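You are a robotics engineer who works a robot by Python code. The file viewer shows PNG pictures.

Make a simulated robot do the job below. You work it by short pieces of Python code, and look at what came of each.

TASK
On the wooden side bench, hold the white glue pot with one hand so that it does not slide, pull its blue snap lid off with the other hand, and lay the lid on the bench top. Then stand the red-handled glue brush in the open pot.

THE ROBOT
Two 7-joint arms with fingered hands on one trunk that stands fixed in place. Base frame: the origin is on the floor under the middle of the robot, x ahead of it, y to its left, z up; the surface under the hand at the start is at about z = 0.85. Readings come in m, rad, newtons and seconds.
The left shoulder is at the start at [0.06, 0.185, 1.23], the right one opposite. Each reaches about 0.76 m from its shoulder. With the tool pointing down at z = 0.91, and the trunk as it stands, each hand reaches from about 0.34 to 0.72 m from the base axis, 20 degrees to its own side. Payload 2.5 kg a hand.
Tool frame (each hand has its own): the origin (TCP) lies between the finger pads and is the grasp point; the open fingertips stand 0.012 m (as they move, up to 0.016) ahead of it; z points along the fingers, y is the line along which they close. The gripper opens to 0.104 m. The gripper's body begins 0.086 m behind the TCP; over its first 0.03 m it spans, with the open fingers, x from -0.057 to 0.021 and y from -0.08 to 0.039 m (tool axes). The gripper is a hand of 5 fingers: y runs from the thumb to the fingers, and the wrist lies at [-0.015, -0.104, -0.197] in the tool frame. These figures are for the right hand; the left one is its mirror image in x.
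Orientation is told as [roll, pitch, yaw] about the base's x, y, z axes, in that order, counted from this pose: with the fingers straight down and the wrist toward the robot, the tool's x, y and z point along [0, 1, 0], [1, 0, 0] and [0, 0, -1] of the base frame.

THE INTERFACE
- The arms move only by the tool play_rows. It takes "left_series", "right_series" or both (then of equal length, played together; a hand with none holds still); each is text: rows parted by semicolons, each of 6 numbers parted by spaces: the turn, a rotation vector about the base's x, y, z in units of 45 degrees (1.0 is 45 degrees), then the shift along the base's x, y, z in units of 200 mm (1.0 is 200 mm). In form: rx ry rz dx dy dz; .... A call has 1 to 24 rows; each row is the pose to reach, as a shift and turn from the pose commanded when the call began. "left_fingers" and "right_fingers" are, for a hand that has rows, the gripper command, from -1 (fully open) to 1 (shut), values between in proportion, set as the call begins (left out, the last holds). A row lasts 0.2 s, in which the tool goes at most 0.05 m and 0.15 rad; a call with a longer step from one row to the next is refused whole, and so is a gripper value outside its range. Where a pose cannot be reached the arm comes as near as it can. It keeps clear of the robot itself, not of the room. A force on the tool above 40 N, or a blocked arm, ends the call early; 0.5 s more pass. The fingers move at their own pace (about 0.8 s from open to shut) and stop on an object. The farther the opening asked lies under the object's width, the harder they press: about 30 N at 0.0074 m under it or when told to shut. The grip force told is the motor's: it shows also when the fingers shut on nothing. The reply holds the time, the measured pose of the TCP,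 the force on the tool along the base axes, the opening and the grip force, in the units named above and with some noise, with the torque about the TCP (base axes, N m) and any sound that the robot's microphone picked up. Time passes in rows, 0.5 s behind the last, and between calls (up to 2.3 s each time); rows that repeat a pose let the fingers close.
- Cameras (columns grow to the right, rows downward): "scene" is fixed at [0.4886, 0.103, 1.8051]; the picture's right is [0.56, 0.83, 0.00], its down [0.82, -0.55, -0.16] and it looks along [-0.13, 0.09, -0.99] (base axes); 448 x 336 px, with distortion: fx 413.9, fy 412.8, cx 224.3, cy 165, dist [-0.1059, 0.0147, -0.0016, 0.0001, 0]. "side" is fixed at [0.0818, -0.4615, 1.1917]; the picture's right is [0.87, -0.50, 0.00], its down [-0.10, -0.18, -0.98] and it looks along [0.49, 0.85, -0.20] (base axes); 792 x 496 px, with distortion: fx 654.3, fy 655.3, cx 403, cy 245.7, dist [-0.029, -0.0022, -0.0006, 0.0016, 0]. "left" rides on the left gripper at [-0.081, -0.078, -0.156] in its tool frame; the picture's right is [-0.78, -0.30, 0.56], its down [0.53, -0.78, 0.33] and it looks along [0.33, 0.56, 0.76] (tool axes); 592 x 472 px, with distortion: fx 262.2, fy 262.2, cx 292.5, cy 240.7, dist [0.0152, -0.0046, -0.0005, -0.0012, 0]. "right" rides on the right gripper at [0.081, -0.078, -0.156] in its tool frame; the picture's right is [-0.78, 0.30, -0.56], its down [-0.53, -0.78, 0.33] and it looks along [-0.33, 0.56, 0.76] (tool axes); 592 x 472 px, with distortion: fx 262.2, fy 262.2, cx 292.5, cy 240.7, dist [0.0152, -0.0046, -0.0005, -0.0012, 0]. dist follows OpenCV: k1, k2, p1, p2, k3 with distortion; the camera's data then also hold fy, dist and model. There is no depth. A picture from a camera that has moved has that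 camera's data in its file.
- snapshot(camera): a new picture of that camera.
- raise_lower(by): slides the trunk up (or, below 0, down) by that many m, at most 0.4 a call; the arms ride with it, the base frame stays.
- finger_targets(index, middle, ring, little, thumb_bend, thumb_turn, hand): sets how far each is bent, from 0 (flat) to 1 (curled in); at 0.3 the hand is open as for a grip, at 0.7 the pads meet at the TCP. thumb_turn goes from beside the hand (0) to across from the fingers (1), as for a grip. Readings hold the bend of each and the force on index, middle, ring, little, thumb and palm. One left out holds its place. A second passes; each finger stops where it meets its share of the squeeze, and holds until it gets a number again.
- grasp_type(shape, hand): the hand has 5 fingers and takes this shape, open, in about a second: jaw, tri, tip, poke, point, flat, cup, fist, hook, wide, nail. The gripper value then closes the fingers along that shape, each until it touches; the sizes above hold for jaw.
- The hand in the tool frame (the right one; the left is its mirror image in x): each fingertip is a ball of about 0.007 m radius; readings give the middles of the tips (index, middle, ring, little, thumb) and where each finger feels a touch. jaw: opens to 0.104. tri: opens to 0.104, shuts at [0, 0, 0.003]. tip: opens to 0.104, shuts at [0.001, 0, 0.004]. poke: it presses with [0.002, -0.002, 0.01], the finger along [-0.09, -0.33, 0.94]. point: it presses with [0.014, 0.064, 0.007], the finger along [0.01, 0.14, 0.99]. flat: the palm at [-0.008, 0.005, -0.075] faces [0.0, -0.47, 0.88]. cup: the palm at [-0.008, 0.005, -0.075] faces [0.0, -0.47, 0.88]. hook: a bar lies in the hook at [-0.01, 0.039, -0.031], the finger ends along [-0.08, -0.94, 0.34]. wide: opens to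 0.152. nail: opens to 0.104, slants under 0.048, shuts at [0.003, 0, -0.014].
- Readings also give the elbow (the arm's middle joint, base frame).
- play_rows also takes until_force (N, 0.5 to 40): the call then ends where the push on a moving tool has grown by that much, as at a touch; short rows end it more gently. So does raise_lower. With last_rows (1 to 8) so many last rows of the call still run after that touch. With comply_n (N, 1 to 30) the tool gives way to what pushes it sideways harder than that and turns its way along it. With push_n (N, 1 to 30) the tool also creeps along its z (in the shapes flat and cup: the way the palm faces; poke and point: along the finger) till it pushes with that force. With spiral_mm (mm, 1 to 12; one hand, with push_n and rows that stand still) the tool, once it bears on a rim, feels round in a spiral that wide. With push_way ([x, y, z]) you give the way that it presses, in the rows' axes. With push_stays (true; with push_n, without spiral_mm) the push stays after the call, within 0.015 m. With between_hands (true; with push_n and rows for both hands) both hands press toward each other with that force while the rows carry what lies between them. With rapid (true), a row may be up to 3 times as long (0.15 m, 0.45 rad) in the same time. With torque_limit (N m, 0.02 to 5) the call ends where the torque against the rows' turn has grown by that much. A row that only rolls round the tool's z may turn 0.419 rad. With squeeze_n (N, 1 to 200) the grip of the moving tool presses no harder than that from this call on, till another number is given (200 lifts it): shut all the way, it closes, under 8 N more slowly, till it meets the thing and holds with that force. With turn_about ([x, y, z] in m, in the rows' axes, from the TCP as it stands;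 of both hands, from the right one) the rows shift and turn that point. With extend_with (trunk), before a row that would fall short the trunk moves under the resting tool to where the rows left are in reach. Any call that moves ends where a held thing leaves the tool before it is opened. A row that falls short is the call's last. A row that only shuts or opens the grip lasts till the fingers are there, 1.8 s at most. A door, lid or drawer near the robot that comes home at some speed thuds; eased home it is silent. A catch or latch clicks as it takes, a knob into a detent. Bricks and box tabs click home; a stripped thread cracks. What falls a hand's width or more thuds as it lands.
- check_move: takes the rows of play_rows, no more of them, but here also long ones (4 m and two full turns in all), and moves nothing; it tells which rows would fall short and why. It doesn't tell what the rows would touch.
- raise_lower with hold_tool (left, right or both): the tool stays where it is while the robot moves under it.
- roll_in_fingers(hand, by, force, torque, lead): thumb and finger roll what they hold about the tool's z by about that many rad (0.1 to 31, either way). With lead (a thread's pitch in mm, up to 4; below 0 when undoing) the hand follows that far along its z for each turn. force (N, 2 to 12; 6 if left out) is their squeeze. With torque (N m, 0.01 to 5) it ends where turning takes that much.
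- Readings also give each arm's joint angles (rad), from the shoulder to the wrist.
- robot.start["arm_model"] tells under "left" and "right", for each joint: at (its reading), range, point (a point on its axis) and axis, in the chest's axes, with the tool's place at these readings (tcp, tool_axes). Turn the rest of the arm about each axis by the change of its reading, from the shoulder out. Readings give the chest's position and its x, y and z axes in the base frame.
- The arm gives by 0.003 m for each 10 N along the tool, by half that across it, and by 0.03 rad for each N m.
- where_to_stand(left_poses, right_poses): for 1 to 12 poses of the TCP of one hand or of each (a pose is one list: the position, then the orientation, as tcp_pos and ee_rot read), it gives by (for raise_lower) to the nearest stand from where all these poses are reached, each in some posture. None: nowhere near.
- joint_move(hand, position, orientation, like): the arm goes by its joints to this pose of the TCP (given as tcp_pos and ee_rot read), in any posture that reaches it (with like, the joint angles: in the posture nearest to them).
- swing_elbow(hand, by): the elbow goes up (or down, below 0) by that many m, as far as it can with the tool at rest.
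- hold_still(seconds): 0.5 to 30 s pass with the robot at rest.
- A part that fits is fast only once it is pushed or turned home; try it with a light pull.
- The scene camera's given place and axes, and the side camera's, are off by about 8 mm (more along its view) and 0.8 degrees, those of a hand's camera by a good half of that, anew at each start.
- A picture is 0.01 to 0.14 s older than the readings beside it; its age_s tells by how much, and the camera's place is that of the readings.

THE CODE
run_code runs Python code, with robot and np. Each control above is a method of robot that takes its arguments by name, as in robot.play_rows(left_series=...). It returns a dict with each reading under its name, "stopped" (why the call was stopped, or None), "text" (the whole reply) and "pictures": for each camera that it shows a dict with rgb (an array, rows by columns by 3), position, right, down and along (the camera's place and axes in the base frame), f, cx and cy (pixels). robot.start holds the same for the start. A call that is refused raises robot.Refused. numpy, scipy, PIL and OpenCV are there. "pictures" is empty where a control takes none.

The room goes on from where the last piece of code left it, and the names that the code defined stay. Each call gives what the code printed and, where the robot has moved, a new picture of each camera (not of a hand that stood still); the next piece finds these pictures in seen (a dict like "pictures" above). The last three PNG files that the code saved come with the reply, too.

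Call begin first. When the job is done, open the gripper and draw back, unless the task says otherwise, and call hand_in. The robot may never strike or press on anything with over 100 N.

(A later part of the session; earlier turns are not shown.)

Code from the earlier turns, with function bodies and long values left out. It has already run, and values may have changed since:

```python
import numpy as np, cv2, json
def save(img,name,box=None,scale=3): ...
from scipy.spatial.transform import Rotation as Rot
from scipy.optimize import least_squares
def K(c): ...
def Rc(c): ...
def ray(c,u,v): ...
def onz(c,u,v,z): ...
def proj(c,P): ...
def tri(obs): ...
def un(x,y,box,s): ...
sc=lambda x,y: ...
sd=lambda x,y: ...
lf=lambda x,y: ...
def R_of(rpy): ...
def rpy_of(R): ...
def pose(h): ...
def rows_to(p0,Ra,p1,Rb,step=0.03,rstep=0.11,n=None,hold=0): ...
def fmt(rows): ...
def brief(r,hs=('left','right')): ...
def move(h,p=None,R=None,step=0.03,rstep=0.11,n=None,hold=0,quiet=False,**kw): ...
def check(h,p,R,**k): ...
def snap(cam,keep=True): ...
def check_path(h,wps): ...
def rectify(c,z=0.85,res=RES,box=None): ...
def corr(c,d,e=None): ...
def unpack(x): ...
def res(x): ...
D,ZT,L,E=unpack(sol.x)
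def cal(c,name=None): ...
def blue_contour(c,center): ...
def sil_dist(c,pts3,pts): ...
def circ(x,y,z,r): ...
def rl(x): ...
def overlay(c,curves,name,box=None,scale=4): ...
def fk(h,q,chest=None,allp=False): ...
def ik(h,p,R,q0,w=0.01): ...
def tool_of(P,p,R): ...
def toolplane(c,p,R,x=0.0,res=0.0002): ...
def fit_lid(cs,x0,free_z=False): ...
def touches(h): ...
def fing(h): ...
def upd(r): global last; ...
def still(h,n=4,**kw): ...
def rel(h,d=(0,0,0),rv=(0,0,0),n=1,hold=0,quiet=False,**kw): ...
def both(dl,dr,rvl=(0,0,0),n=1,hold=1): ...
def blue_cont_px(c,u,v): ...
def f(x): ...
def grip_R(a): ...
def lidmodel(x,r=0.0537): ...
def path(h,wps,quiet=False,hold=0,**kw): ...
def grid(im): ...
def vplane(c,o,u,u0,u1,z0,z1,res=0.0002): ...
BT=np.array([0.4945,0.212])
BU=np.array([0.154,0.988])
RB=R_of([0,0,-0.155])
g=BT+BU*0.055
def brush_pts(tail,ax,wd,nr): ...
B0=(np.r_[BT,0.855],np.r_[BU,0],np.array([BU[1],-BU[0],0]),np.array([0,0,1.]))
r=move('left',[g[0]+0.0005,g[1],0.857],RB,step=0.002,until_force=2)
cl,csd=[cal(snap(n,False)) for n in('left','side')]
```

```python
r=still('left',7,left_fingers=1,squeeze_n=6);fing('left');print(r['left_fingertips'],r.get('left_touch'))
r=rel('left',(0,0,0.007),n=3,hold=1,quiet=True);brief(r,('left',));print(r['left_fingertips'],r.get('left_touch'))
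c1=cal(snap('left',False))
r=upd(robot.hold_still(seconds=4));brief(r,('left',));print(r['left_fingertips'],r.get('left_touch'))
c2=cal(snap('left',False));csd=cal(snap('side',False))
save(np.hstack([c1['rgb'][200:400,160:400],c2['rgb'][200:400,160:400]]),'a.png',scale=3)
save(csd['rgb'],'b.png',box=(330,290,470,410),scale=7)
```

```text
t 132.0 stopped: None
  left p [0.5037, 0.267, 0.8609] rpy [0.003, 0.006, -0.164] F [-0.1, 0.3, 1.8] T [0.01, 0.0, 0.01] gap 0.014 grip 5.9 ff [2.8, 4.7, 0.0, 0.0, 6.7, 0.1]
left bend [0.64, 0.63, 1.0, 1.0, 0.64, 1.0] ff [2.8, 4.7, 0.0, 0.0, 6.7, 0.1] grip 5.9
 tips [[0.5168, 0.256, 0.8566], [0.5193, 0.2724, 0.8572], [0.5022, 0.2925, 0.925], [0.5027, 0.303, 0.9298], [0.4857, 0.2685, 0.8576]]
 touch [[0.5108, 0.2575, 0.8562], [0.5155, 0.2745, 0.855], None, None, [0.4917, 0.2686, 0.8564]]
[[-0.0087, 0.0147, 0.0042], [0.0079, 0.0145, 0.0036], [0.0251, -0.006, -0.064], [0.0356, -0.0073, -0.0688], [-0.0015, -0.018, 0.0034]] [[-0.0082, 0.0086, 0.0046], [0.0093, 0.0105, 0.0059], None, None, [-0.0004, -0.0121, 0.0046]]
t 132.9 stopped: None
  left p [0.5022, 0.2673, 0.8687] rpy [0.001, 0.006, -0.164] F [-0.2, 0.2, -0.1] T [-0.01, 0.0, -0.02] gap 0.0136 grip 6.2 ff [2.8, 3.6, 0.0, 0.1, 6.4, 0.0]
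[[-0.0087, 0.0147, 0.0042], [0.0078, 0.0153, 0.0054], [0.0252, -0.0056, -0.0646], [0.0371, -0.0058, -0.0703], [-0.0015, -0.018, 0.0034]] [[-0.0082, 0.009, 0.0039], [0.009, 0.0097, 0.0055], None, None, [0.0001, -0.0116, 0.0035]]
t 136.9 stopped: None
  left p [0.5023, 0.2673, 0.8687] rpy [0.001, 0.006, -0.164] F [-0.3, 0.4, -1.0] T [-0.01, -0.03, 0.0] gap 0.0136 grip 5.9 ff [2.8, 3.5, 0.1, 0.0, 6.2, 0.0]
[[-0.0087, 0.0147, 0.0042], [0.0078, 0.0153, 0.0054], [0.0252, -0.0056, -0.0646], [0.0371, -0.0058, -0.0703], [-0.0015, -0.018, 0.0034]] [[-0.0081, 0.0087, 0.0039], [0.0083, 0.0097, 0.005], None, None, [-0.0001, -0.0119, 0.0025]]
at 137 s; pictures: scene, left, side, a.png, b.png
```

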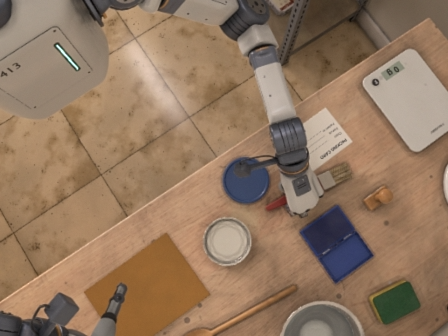

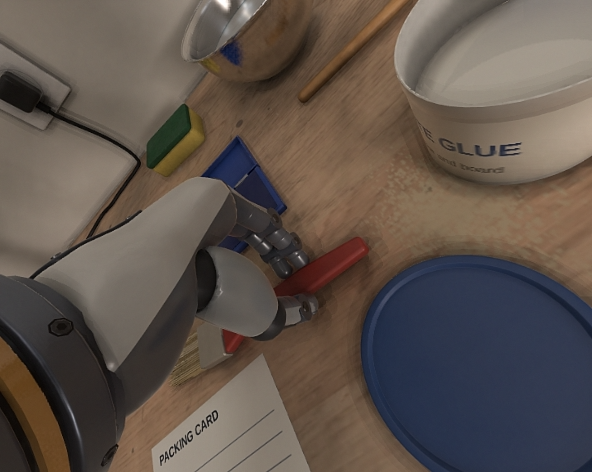

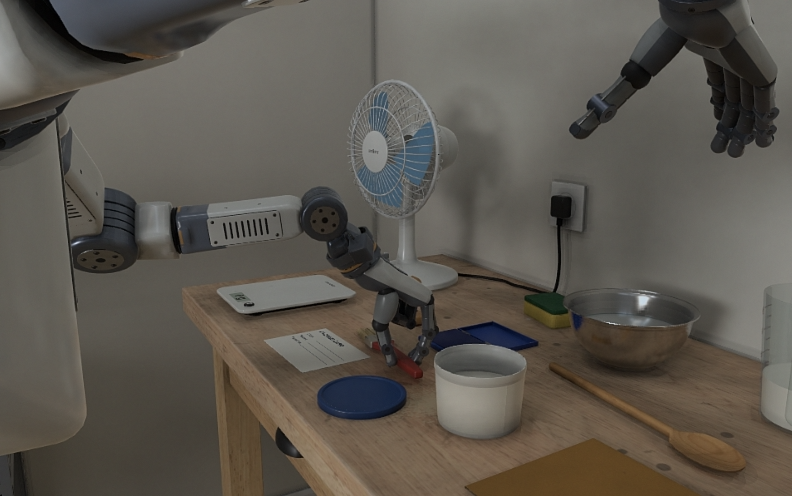

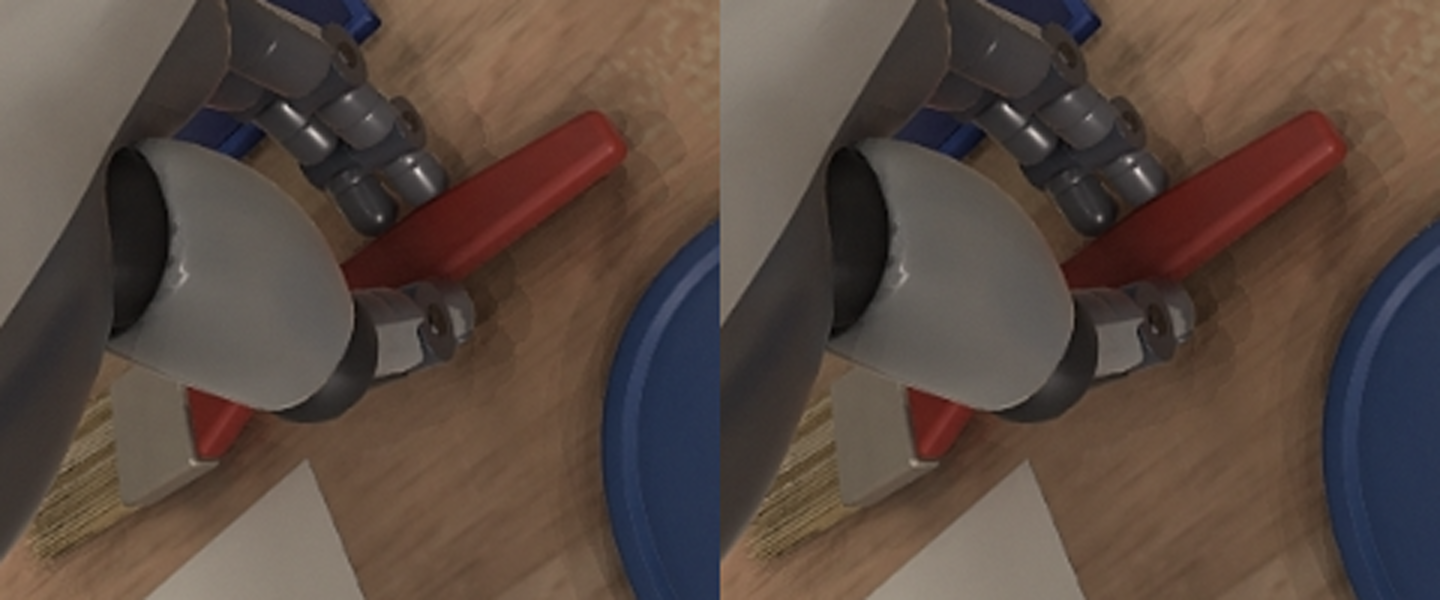

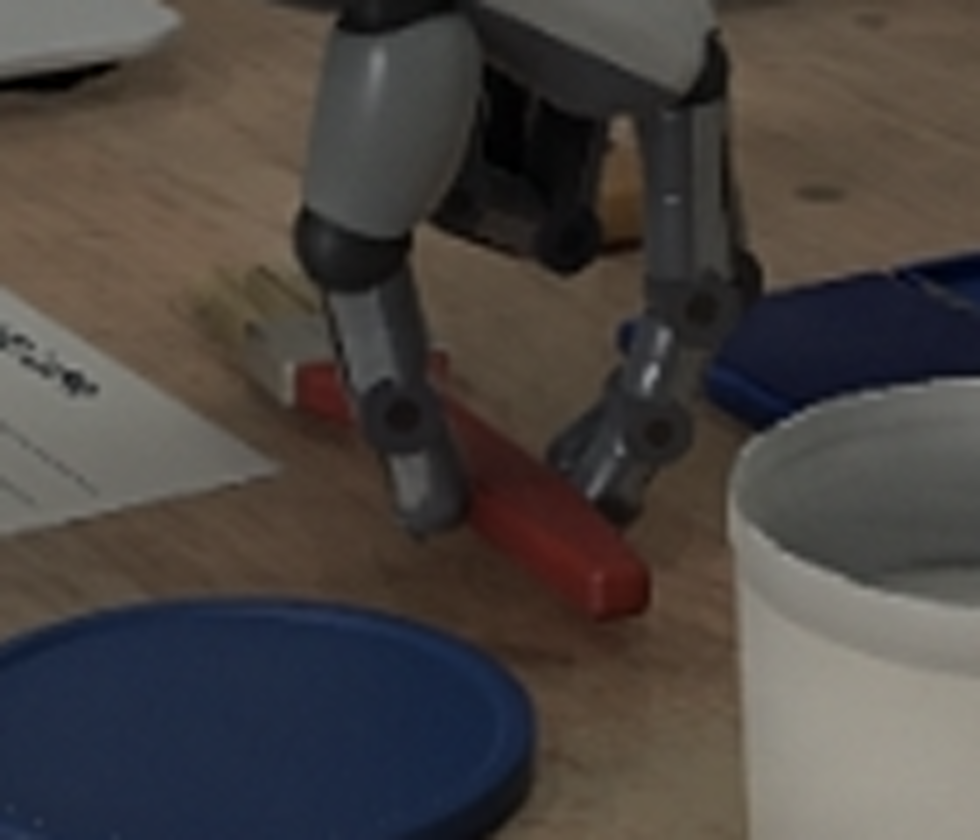

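```python
r=rel('left',(0,0,0.022),n=4,hold=2,quiet=True);brief(r,('left',));print(r['left_fingertips'],r.get('left_touch'),r['left_joint angles'])
c3=cal(snap('left',False));csd=cal(snap('side',False));cr=cal(snap('right',False));csc=cal(snap('scene',False))
save(np.hstack([c2['rgb'][200:400,160:400],c3['rgb'][200:400,160:400]]),'a.png',scale=3)
# pot rim from the side and scene pictures
PC=np.array([0.4985,0.097])
overlay(csd,[circ(*PC,0.9235,0.0505),circ(*PC,ZT+0.003,0.047)],'b.png',box=(420,330,540,450),scale=7)
overlay(csc,[circ(*PC,0.9235,0.0505)],'c.png',box=(190,205,265,280),scale=10)
for yaw in(0,-0.2,0.2):
    check_path('left',[([0.5,0.265,0.96],R_of([-0.3,0,-0.15])),([0.5,0.24,1.05],R_of([-0.8,0,yaw])),([0.5,0.2,1.12],R_of([-1.36,0,yaw])),([0.4985,0.055,1.12],R_of([-1.36,0,yaw])),([0.4985,0.045,1.01],R_of([-1.36,0,yaw])),([0.4985,0.01,0.965],R_of([-0.72,0,yaw]))])
```

```text
t 138.2 stopped: None
  left p [0.5028, 0.2658, 0.8921] rpy [0.001, 0.006, -0.164] F [0.0, 0.1, 0.0] T [-0.04, -0.02, 0.0] gap 0.0135 grip 5.8 ff [2.8, 3.3, 0.0, 0.1, 6.2, 0.0]
[[-0.0087, 0.0147, 0.0042], [0.0078, 0.0153, 0.0054], [0.0252, -0.0056, -0.0646], [0.0371, -0.0058, -0.0703], [-0.0015, -0.018, 0.0034]] [[-0.008, 0.0096, 0.004], [0.0072, 0.0095, 0.0047], None, None, [0.0001, -0.0121, 0.0044]] [0.428, 0.819, -0.438, 1.662, 0.764, -1.096, 0.229]
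every row is in reach
left fingertips at the last pose, as now bent (base frame): [[0.513, 0.001, 0.967], [0.514, 0.013, 0.955], [0.493, 0.072, 0.997], [0.492, 0.084, 0.993], [0.481, 0.008, 0.963]]
every row is in reach
left fingertips at the last pose, as now bent (base frame): [[0.511, -0.001, 0.967], [0.514, 0.01, 0.955], [0.506, 0.072, 0.997], [0.507, 0.084, 0.993], [0.481, 0.011, 0.963]]
every row is in reach
left fingertips at the last pose, as now bent (base frame): [[0.514, 0.004, 0.967], [0.513, 0.016, 0.955], [0.481, 0.07, 0.997], [0.478, 0.082, 0.993], [0.482, 0.004, 0.963]]
at 138 s; pictures: scene, left, side, a.png, b.png, c.png
```

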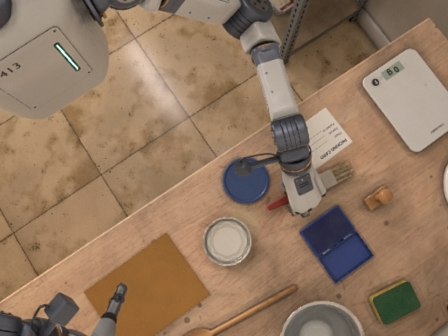

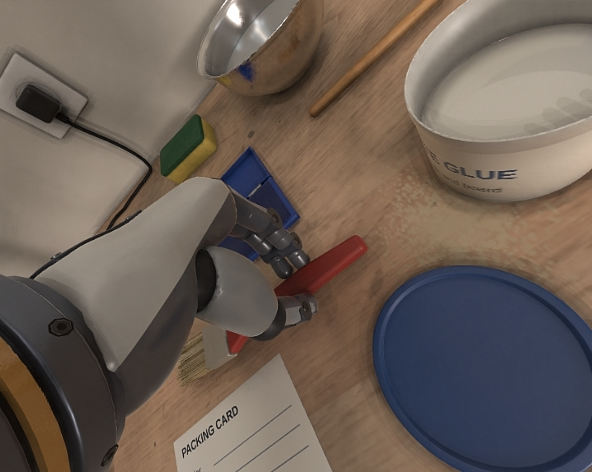

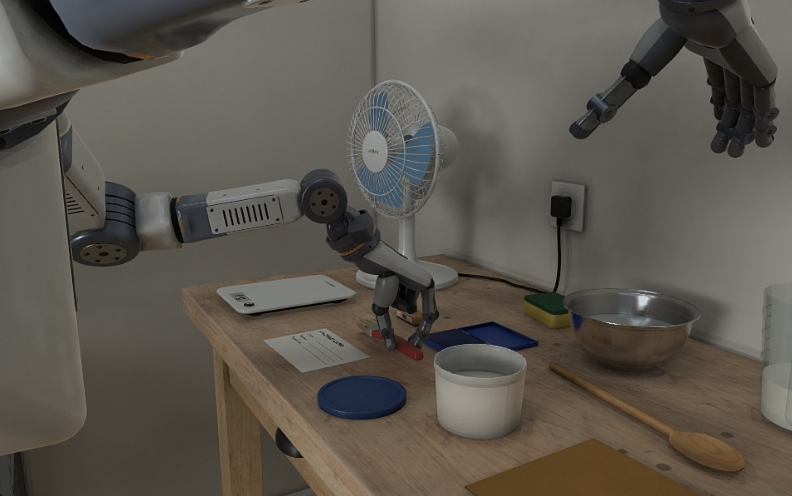

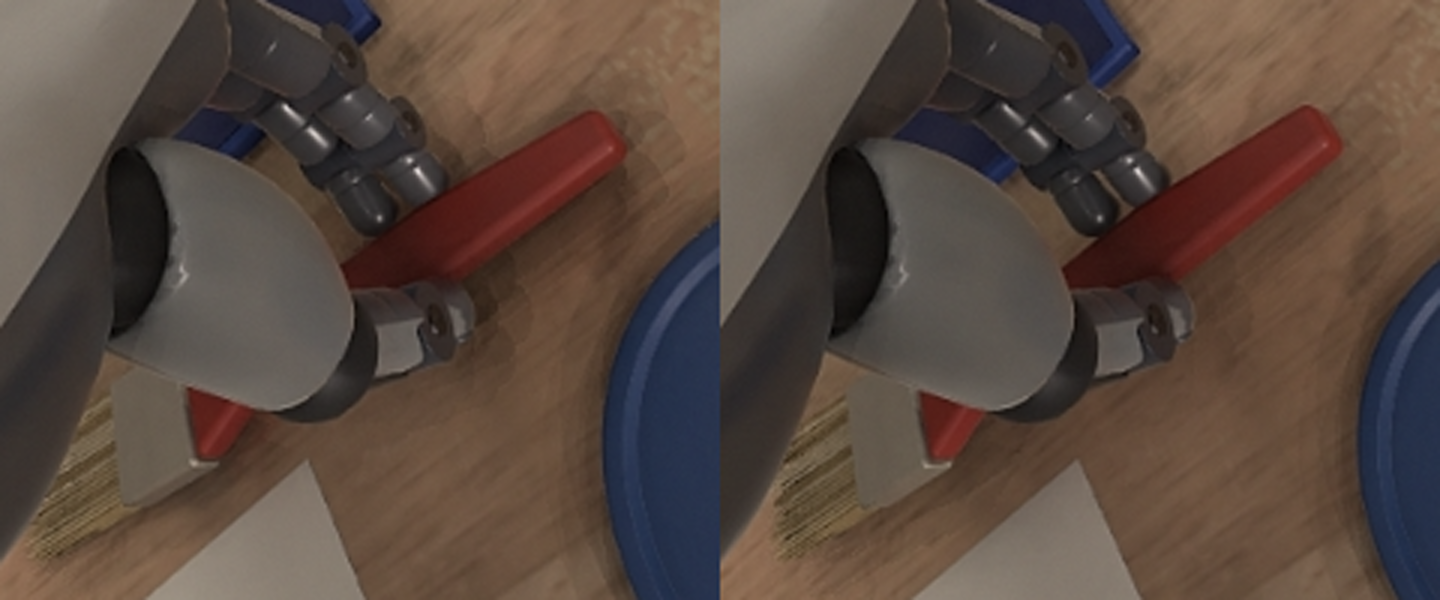

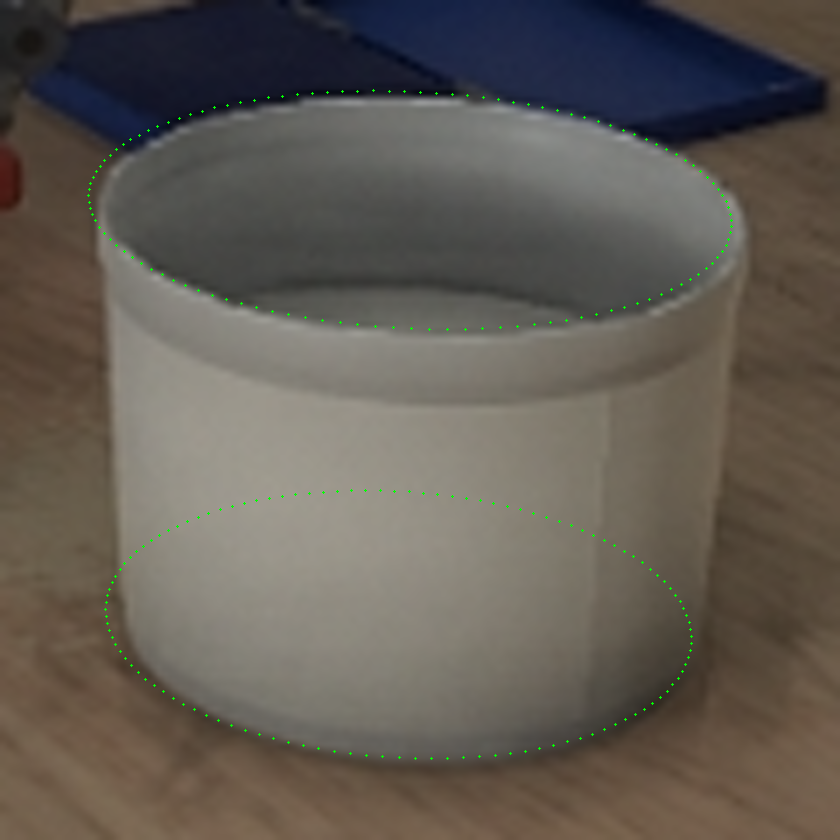

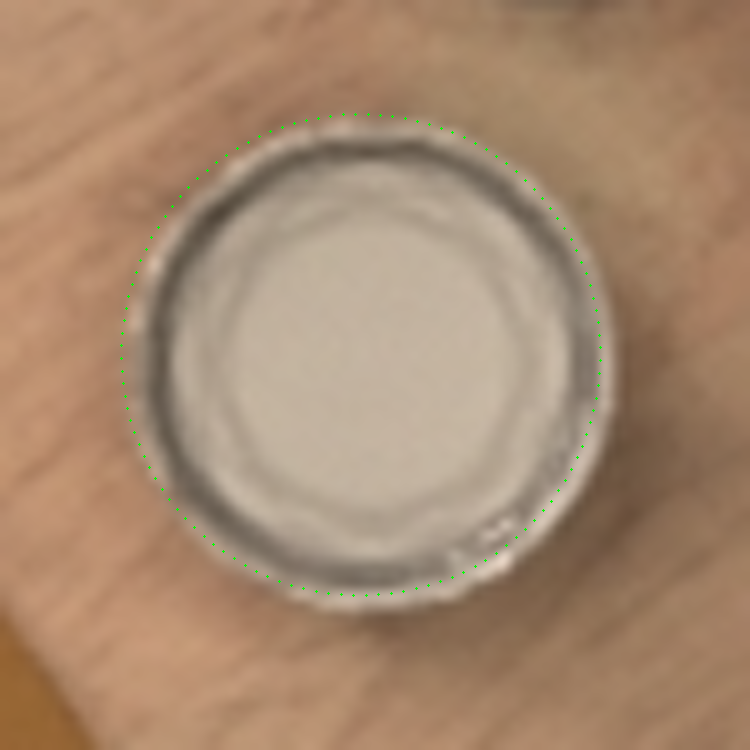

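```python
PC=np.array([0.501,0.097])
r=path('left',[([0.503,0.266,0.95],R_of([-0.25,0,-0.15]),5),([0.502,0.25,1.04],R_of([-0.8,0,-0.05]),8),([0.501,0.22,1.12],R_of([-1.38,0,0]),9)])
if not r['stopped']:
    r=path('left',[([0.501,0.10,1.11],R_of([-1.40,0,0]),9)],hold=2)
print(r['left_fingertips'],r.get('left_touch'),r['left_joint angles'])
cl,csc,csd,cr=[cal(snap(n,False)) for n in('left','scene','side','right')]
def bmodel(x,p,R):
    Rb=R@Rot.from_rotvec(x[3:6]).as_matrix(); c=p+R@x[:3]
    return (c-Rb[:,0]*0.055,Rb[:,0],Rb[:,1],-Rb[:,2]*0)
p,R=pose('left'); BX=np.array([0,-0.001,0.005,0,-0.05,0])
save(csd['rgb'],'c.png',box=(380,80,600,440),scale=3)
overlay(csd,brush_pts(*bmodel(BX,p,R)),'a.png',box=(380,80,600,440),scale=3)
overlay(cr,brush_pts(*bmodel(BX,p,R)),'b.png',box=(0,150,250,400),scale=4)
```

```text
t 143.0 stopped: None
  left p [0.501, 0.2221, 1.1192] rpy [-1.375, 0.005, 0.002] F [-0.1, -0.4, 0.8] T [-0.03, 0.02, -0.01] gap 0.0155 grip 6.2 ff [3.4, 3.1, 0.1, 0.0, 6.4, 0.0]
t 145.4 stopped: None
  left p [0.5009, 0.0982, 1.1105] rpy [-1.405, 0.006, 0.0] F [-0.1, -0.6, -0.7] T [-0.03, 0.03, -0.01] gap 0.0155 grip 5.8 ff [3.1, 3.5, 0.0, 0.0, 6.7, 0.0]
[[-0.0085, 0.014, 0.004], [0.009, 0.015, 0.0051], [0.025, -0.0041, -0.0659], [0.0371, -0.0048, -0.0705], [0.0006, -0.0176, 0.0029]] [[-0.0082, 0.008, 0.0039], [0.0096, 0.0101, 0.005], None, None, [0.0009, -0.0121, 0.0028]] [0.367, 0.545, -0.058, 1.763, 1.581, -0.96, 0.651]
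at 145 s; pictures: scene, left, side, c.png, a.png, b.png
```

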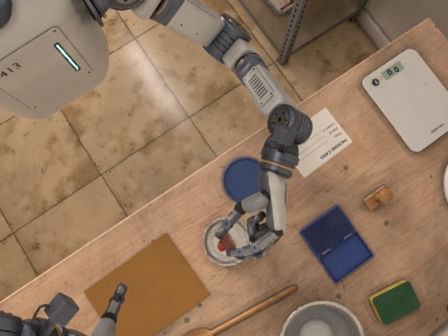

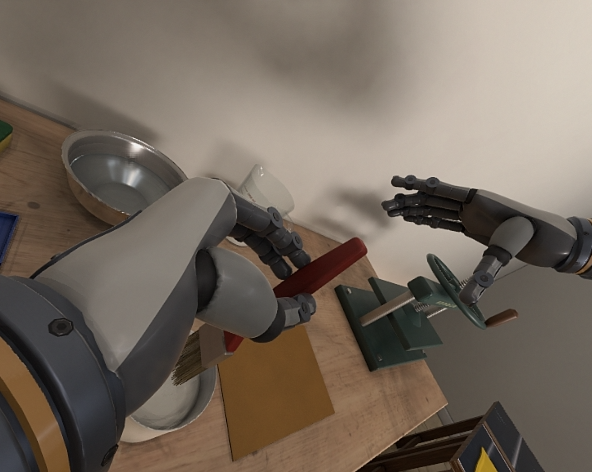

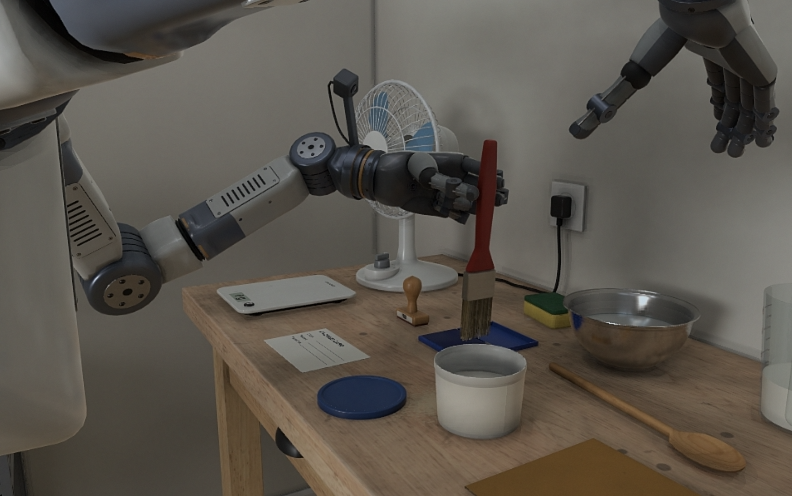

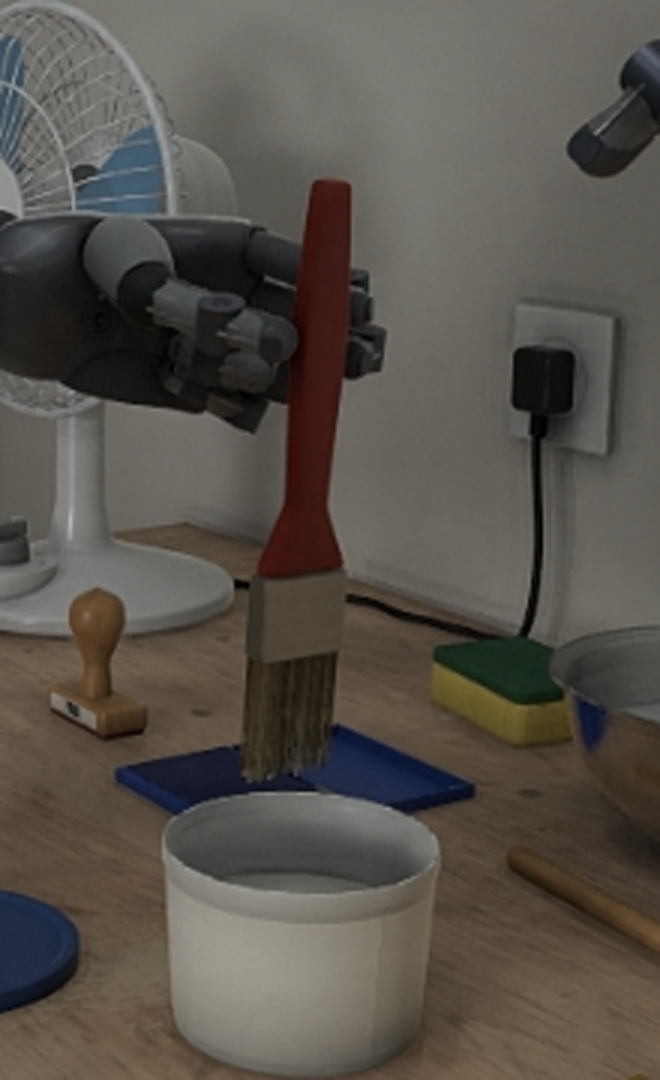

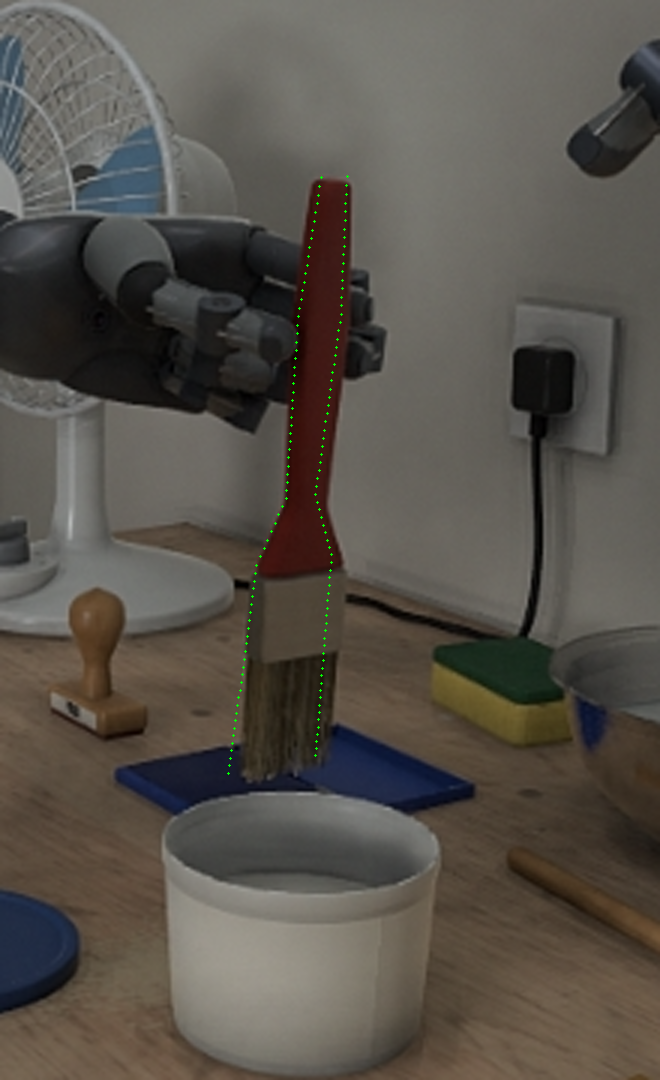

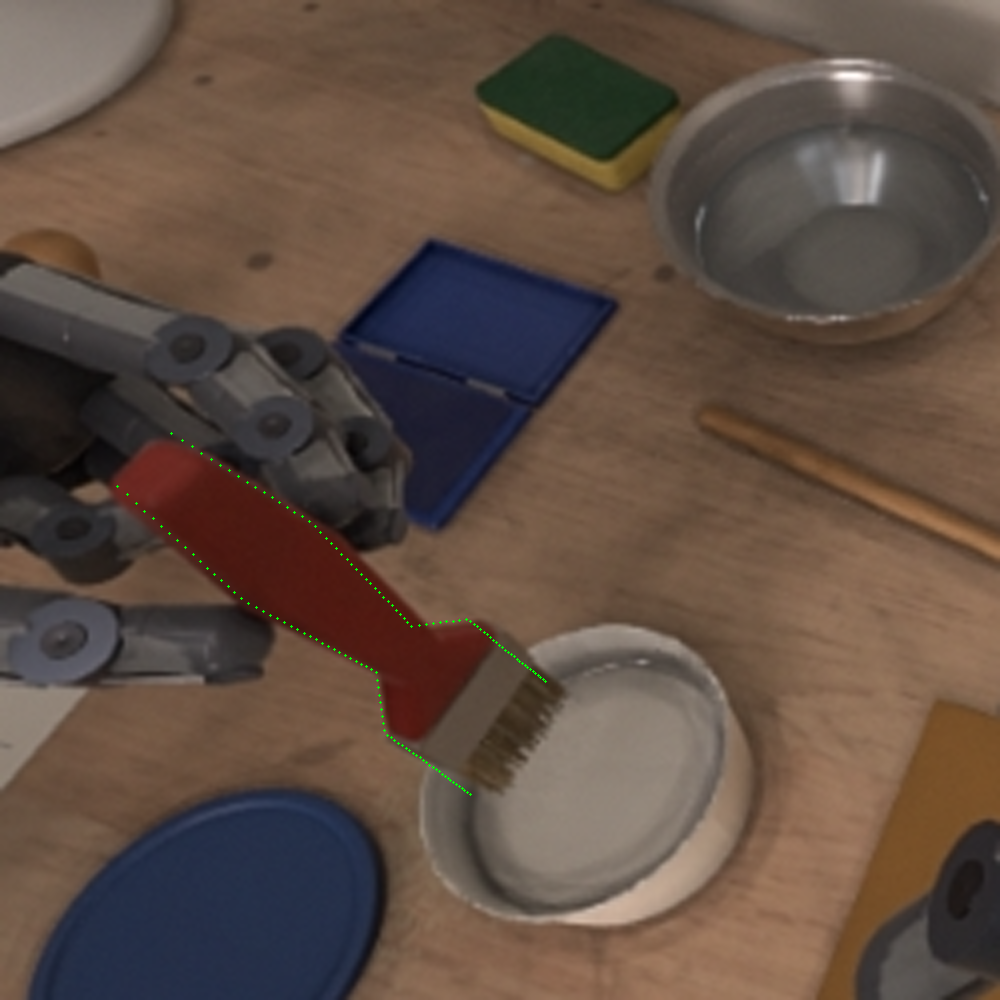

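```python
def bframe(x,p,R): 
    Rb=R@Rot.from_rotvec(x[3:6]).as_matrix(); return p+R@x[:3]-Rb[:,0]*0.055,Rb
sdp=lambda a,b:un(a,b,(380,80),3); rp=lambda a,b:un(a,b,(0,150),4)
O=[(csd,[0,0,0],sdp(331,182)),(csd,[.139,-.018,.006],sdp(262,577)),(csd,[.139,.018,.006],sdp(344,569)),(csd,[.171,-.018,.006],sdp(263,662)),(csd,[.171,.018,.006],sdp(339,651)),(csd,[.217,0,0],sdp(286,772)),
   (cr,[0,0,0],rp(150,472)),(cr,[.139,-.018,.006],rp(415,738)),(cr,[.139,.018,.006],rp(495,637)),(cr,[.171,-.018,.006],rp(460,768)),(cr,[.171,.018,.006],rp(531,672)),(cr,[.217,0,.004],rp(530,738))]
def fb(x):
    t,Rb=bframe(x,p,R); return np.concatenate([proj(c,t+Rb@np.array(q))[0]-uv for c,q,uv in O]+[(x[:3]-[0,-0.001,0.005])/0.002])
s=least_squares(fb,BX,x_scale=0.01);BX=s.x;print(BX,np.round(s.fun,1))
t,Rb=bframe(BX,p,R);print('tail',t,'axis',Rb[:,0],'width dir',Rb[:,1],'tip',t+Rb[:,0]*0.218)
overlay(cl,brush_pts(*bmodel(BX,p,R)),'a.png',box=(140,210,400,440),scale=4)
```

```text
[ 0.0018 -0.0017  0.0065  0.019  -0.0672  0.0094] [ 0.1  0.1  1.3  1.1  1.3 -0.2 -1.3  0.9  0.4  0.  -1.8 -1.4 -0.7 -0.4 -0.3  2.8  1.6 -2.  -1.3  0.8  0.5 -3.3  0.5  1.1  0.9 -0.4  0.7]
tail [0.499  0.0867 1.1624] axis [ 0.0028  0.0984 -0.9951] width dir [ 0.9998 -0.0201  0.0008] tip [0.4996 0.1082 0.9455]
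at 145 s; pictures: a.png
```

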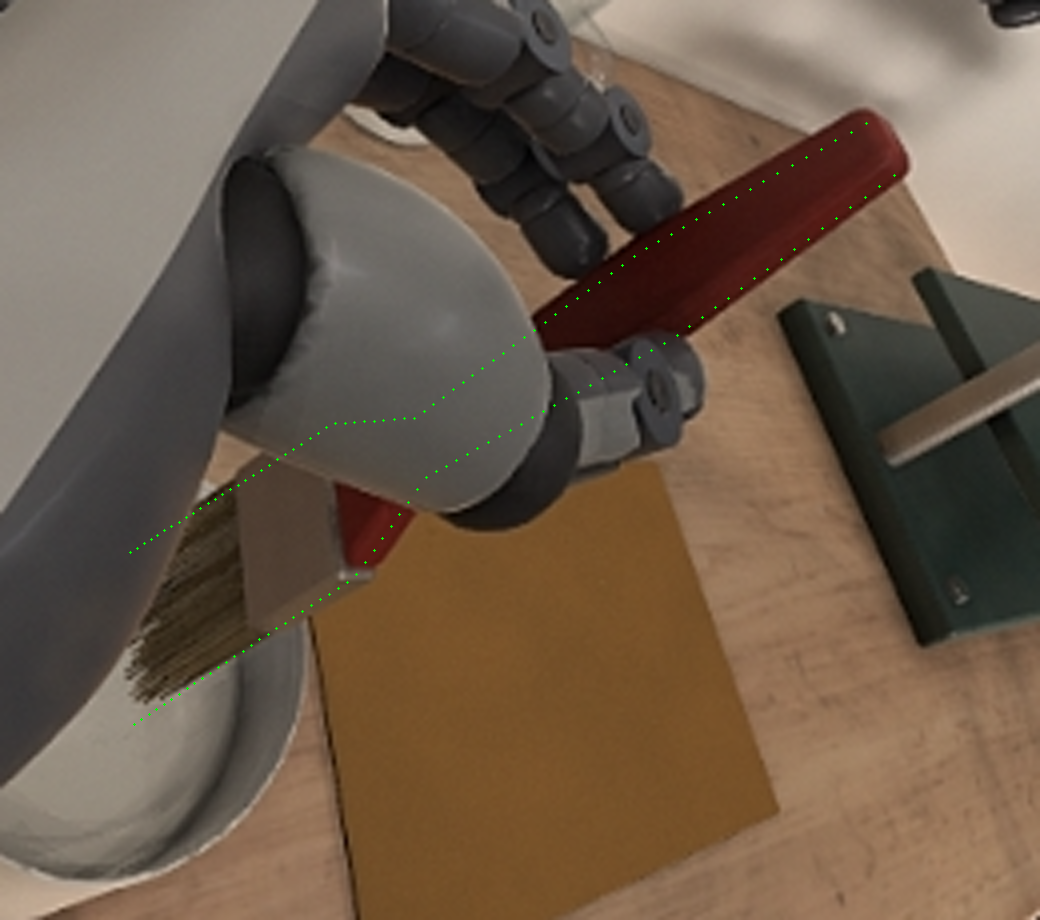

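```python
def hand_for(tip,phi,x=None):
    x=BX if x is None else x
    ax=np.array([0,-np.sin(phi),-np.cos(phi)]); wd=np.array([1.,0,0]); Rb=np.c_[ax,wd,np.cross(ax,wd)]
    R=Rb@Rot.from_rotvec(x[3:6]).as_matrix().T
    return np.array(tip)-ax*(0.218-0.055)-R@x[:3],R
def bstate(x=None):
    p,R=pose('left');t,Rb=bframe(BX if x is None else x,p,R);print('tip',t+Rb[:,0]*0.218,'lean deg',np.degrees(np.arcsin(-Rb[1,0])),np.degrees(np.arcsin(-Rb[0,0])))
TX,TY=PC[0],PC[1]+0.0225
check_path('left',[hand_for([TX,TY-0.005,0.94],0.1),hand_for([TX,TY,0.85],0.1),hand_for([TX,TY,0.85],0.25)])
r=path('left',[hand_for([TX,TY-0.004,0.94],0.08)+(6,),hand_for([TX,TY,0.90],0.10)+(6,)],hold=1);bstate()
r=move('left',*hand_for([TX,TY,0.865],0.10),step=0.004,until_force=2.5);bstate();print(r['left_fingertips'],r['left_joint angles'])
cl,csc,csd,cr=[cal(snap(n,False)) for n in('left','scene','side','right')]
p,R=pose('left')
overlay(csd,brush_pts(*bmodel(BX,p,R)),'a.png',box=(380,160,600,440),scale=3.5)
overlay(cr,brush_pts(*bmodel(BX,p,R)),'b.png',box=(0,200,230,400),scale=4)
```

```text
every row is in reach
left fingertips at the last pose, as now bent (base frame): [[0.517, 0.165, 1.017], [0.518, 0.161, 1.0], [0.497, 0.227, 0.972], [0.496, 0.23, 0.959], [0.485, 0.164, 1.009]]
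t 148.2 stopped: None
  left p [0.5026, 0.1428, 1.0632] rpy [-1.599, 0.008, 0.023] F [-0.4, 0.1, -1.4] T [0.04, 0.0, -0.02] gap 0.0161 grip 6.2 ff [3.0, 3.5, 0.0, 0.1, 6.5, 0.0]
tip [0.5015 0.1207 0.8994] lean deg 5.466088713015382 -0.17161911979610867
t 150.4 stopped: None
  left p [0.5028, 0.1437, 1.0287] rpy [-1.603, 0.002, 0.015] F [-0.4, 0.4, -0.2] T [-0.01, -0.01, 0.0] gap 0.0159 grip 6.1 ff [3.1, 3.1, 0.1, 0.0, 6.2, 0.0]
tip [0.5025 0.121  0.8649] lean deg 5.691281366593328 -0.4735911058199855
[[-0.0085, 0.013, 0.0037], [0.009, 0.015, 0.0051], [0.025, -0.0041, -0.0659], [0.0371, -0.0048, -0.0705], [0.0006, -0.0176, 0.0029]] [0.244, 0.387, 0.11, 1.412, 1.873, -1.073, 0.162]
at 150 s; pictures: scene, left, side, a.png, b.png
```

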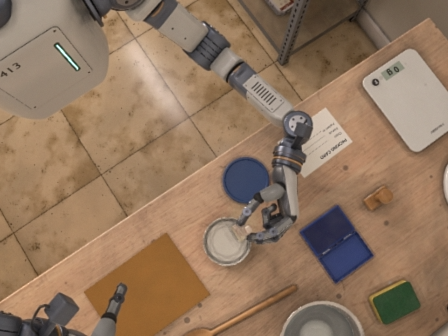

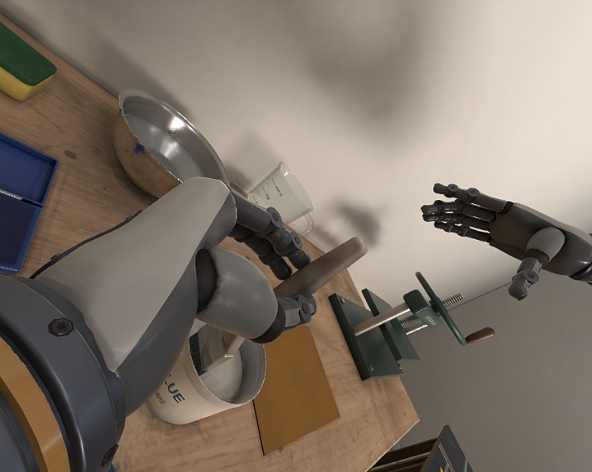

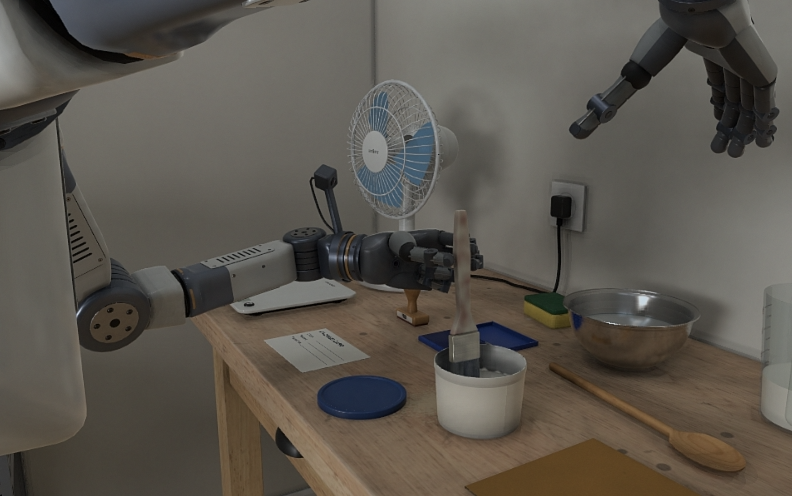

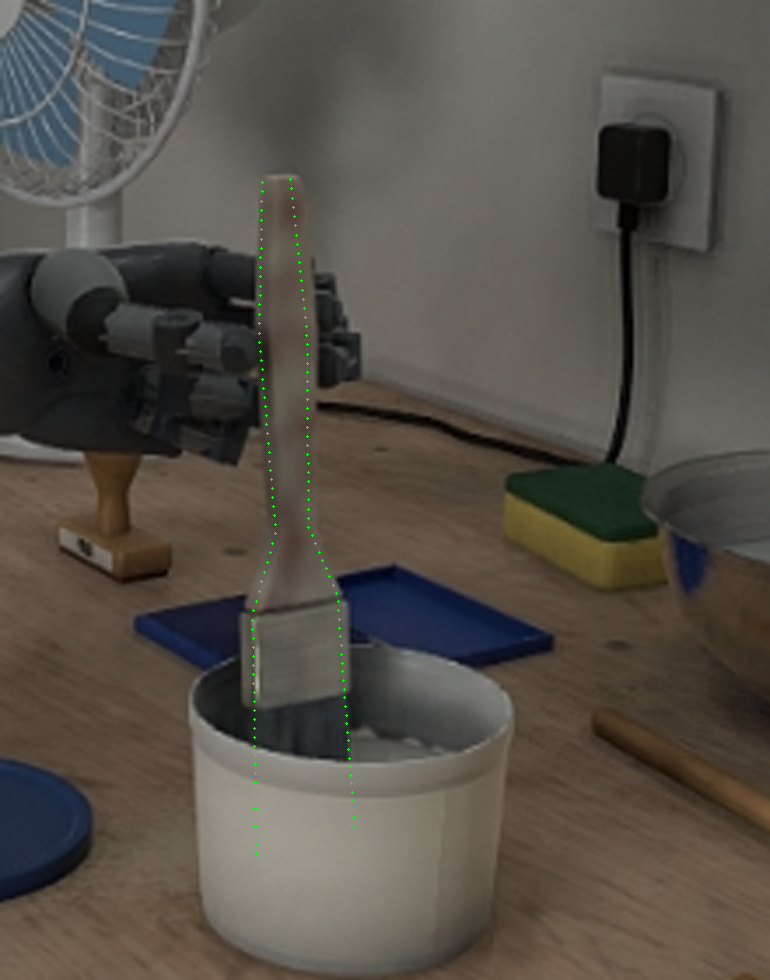

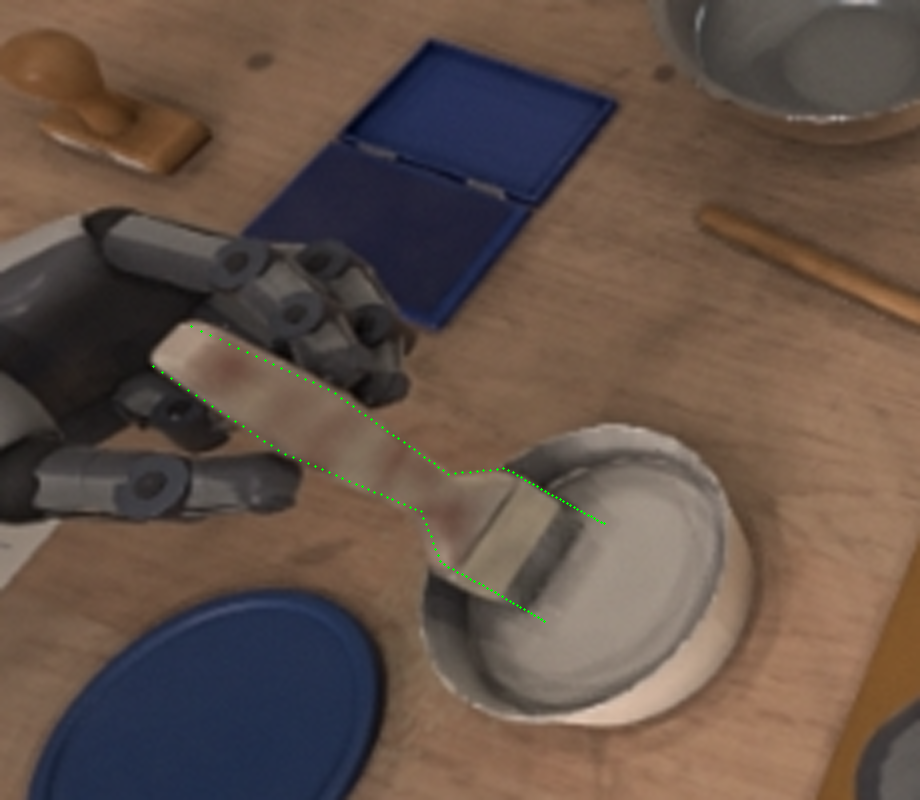

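```python
c_before=cl
r=move('left',*hand_for([TX-0.001,TY,0.846],0.12),step=0.0015,until_force=1.5);bstate();print(r['left_fingertips'],r.get('left_touch'),r['left_elbow'])
r=upd(robot.hold_still(seconds=1));brief(r,('left',))
cl,csc,csd,cr=[cal(snap(n,False)) for n in('left','scene','side','right')]
p,R=pose('left')
overlay(csd,brush_pts(*bmodel(BX,p,R))+[circ(*PC,0.9235,0.0505)],'a.png',box=(380,180,600,450),scale=3.5)
save(np.hstack([c_before['rgb'][210:440,140:400],cl['rgb'][210:440,140:400]]),'b.png',scale=3)
overlay(cr,brush_pts(*bmodel(BX,p,R))+[circ(*PC,0.9235,0.0505)],'c.png',box=(20,260,210,400),scale=5)
```

```text
t 153.0 stopped: stopped in row 11 (left hand): the force on the tool changed by as much as was asked; the commanded pose now lies on the row's line, as far along as the tool got
  left p [0.5019, 0.1441, 1.0188] rpy [-1.62, 0.01, 0.017] F [-0.6, 0.4, 0.3] T [0.0, 0.03, -0.04] gap 0.0151 grip 6.1 ff [3.6, 3.0, 0.0, 0.0, 6.7, 0.1]
tip [0.5004 0.1186 0.8555] lean deg 6.671941992509573 -0.04642555988855208
[[-0.0085, 0.013, 0.0037], [0.0086, 0.0132, 0.0043], [0.025, -0.0041, -0.0659], [0.0371, -0.0048, -0.0705], [-0.0005, -0.018, 0.0023]] [[-0.0081, 0.0077, 0.0043], [0.0089, 0.0095, 0.0037], None, None, [0.0004, -0.0128, 0.0039]] [0.1396, 0.2885, 0.9911]
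t 154.0 stopped: None
  left p [0.5019, 0.1441, 1.0189] rpy [-1.618, 0.014, 0.016] F [0.0, -0.1, 0.5] T [-0.04, -0.01, 0.03] gap 0.0161 grip 5.8 ff [3.5, 2.9, 0.0, 0.0, 6.8, 0.0]
at 154 s; pictures: scene, left, side, a.png, b.png, c.png
```

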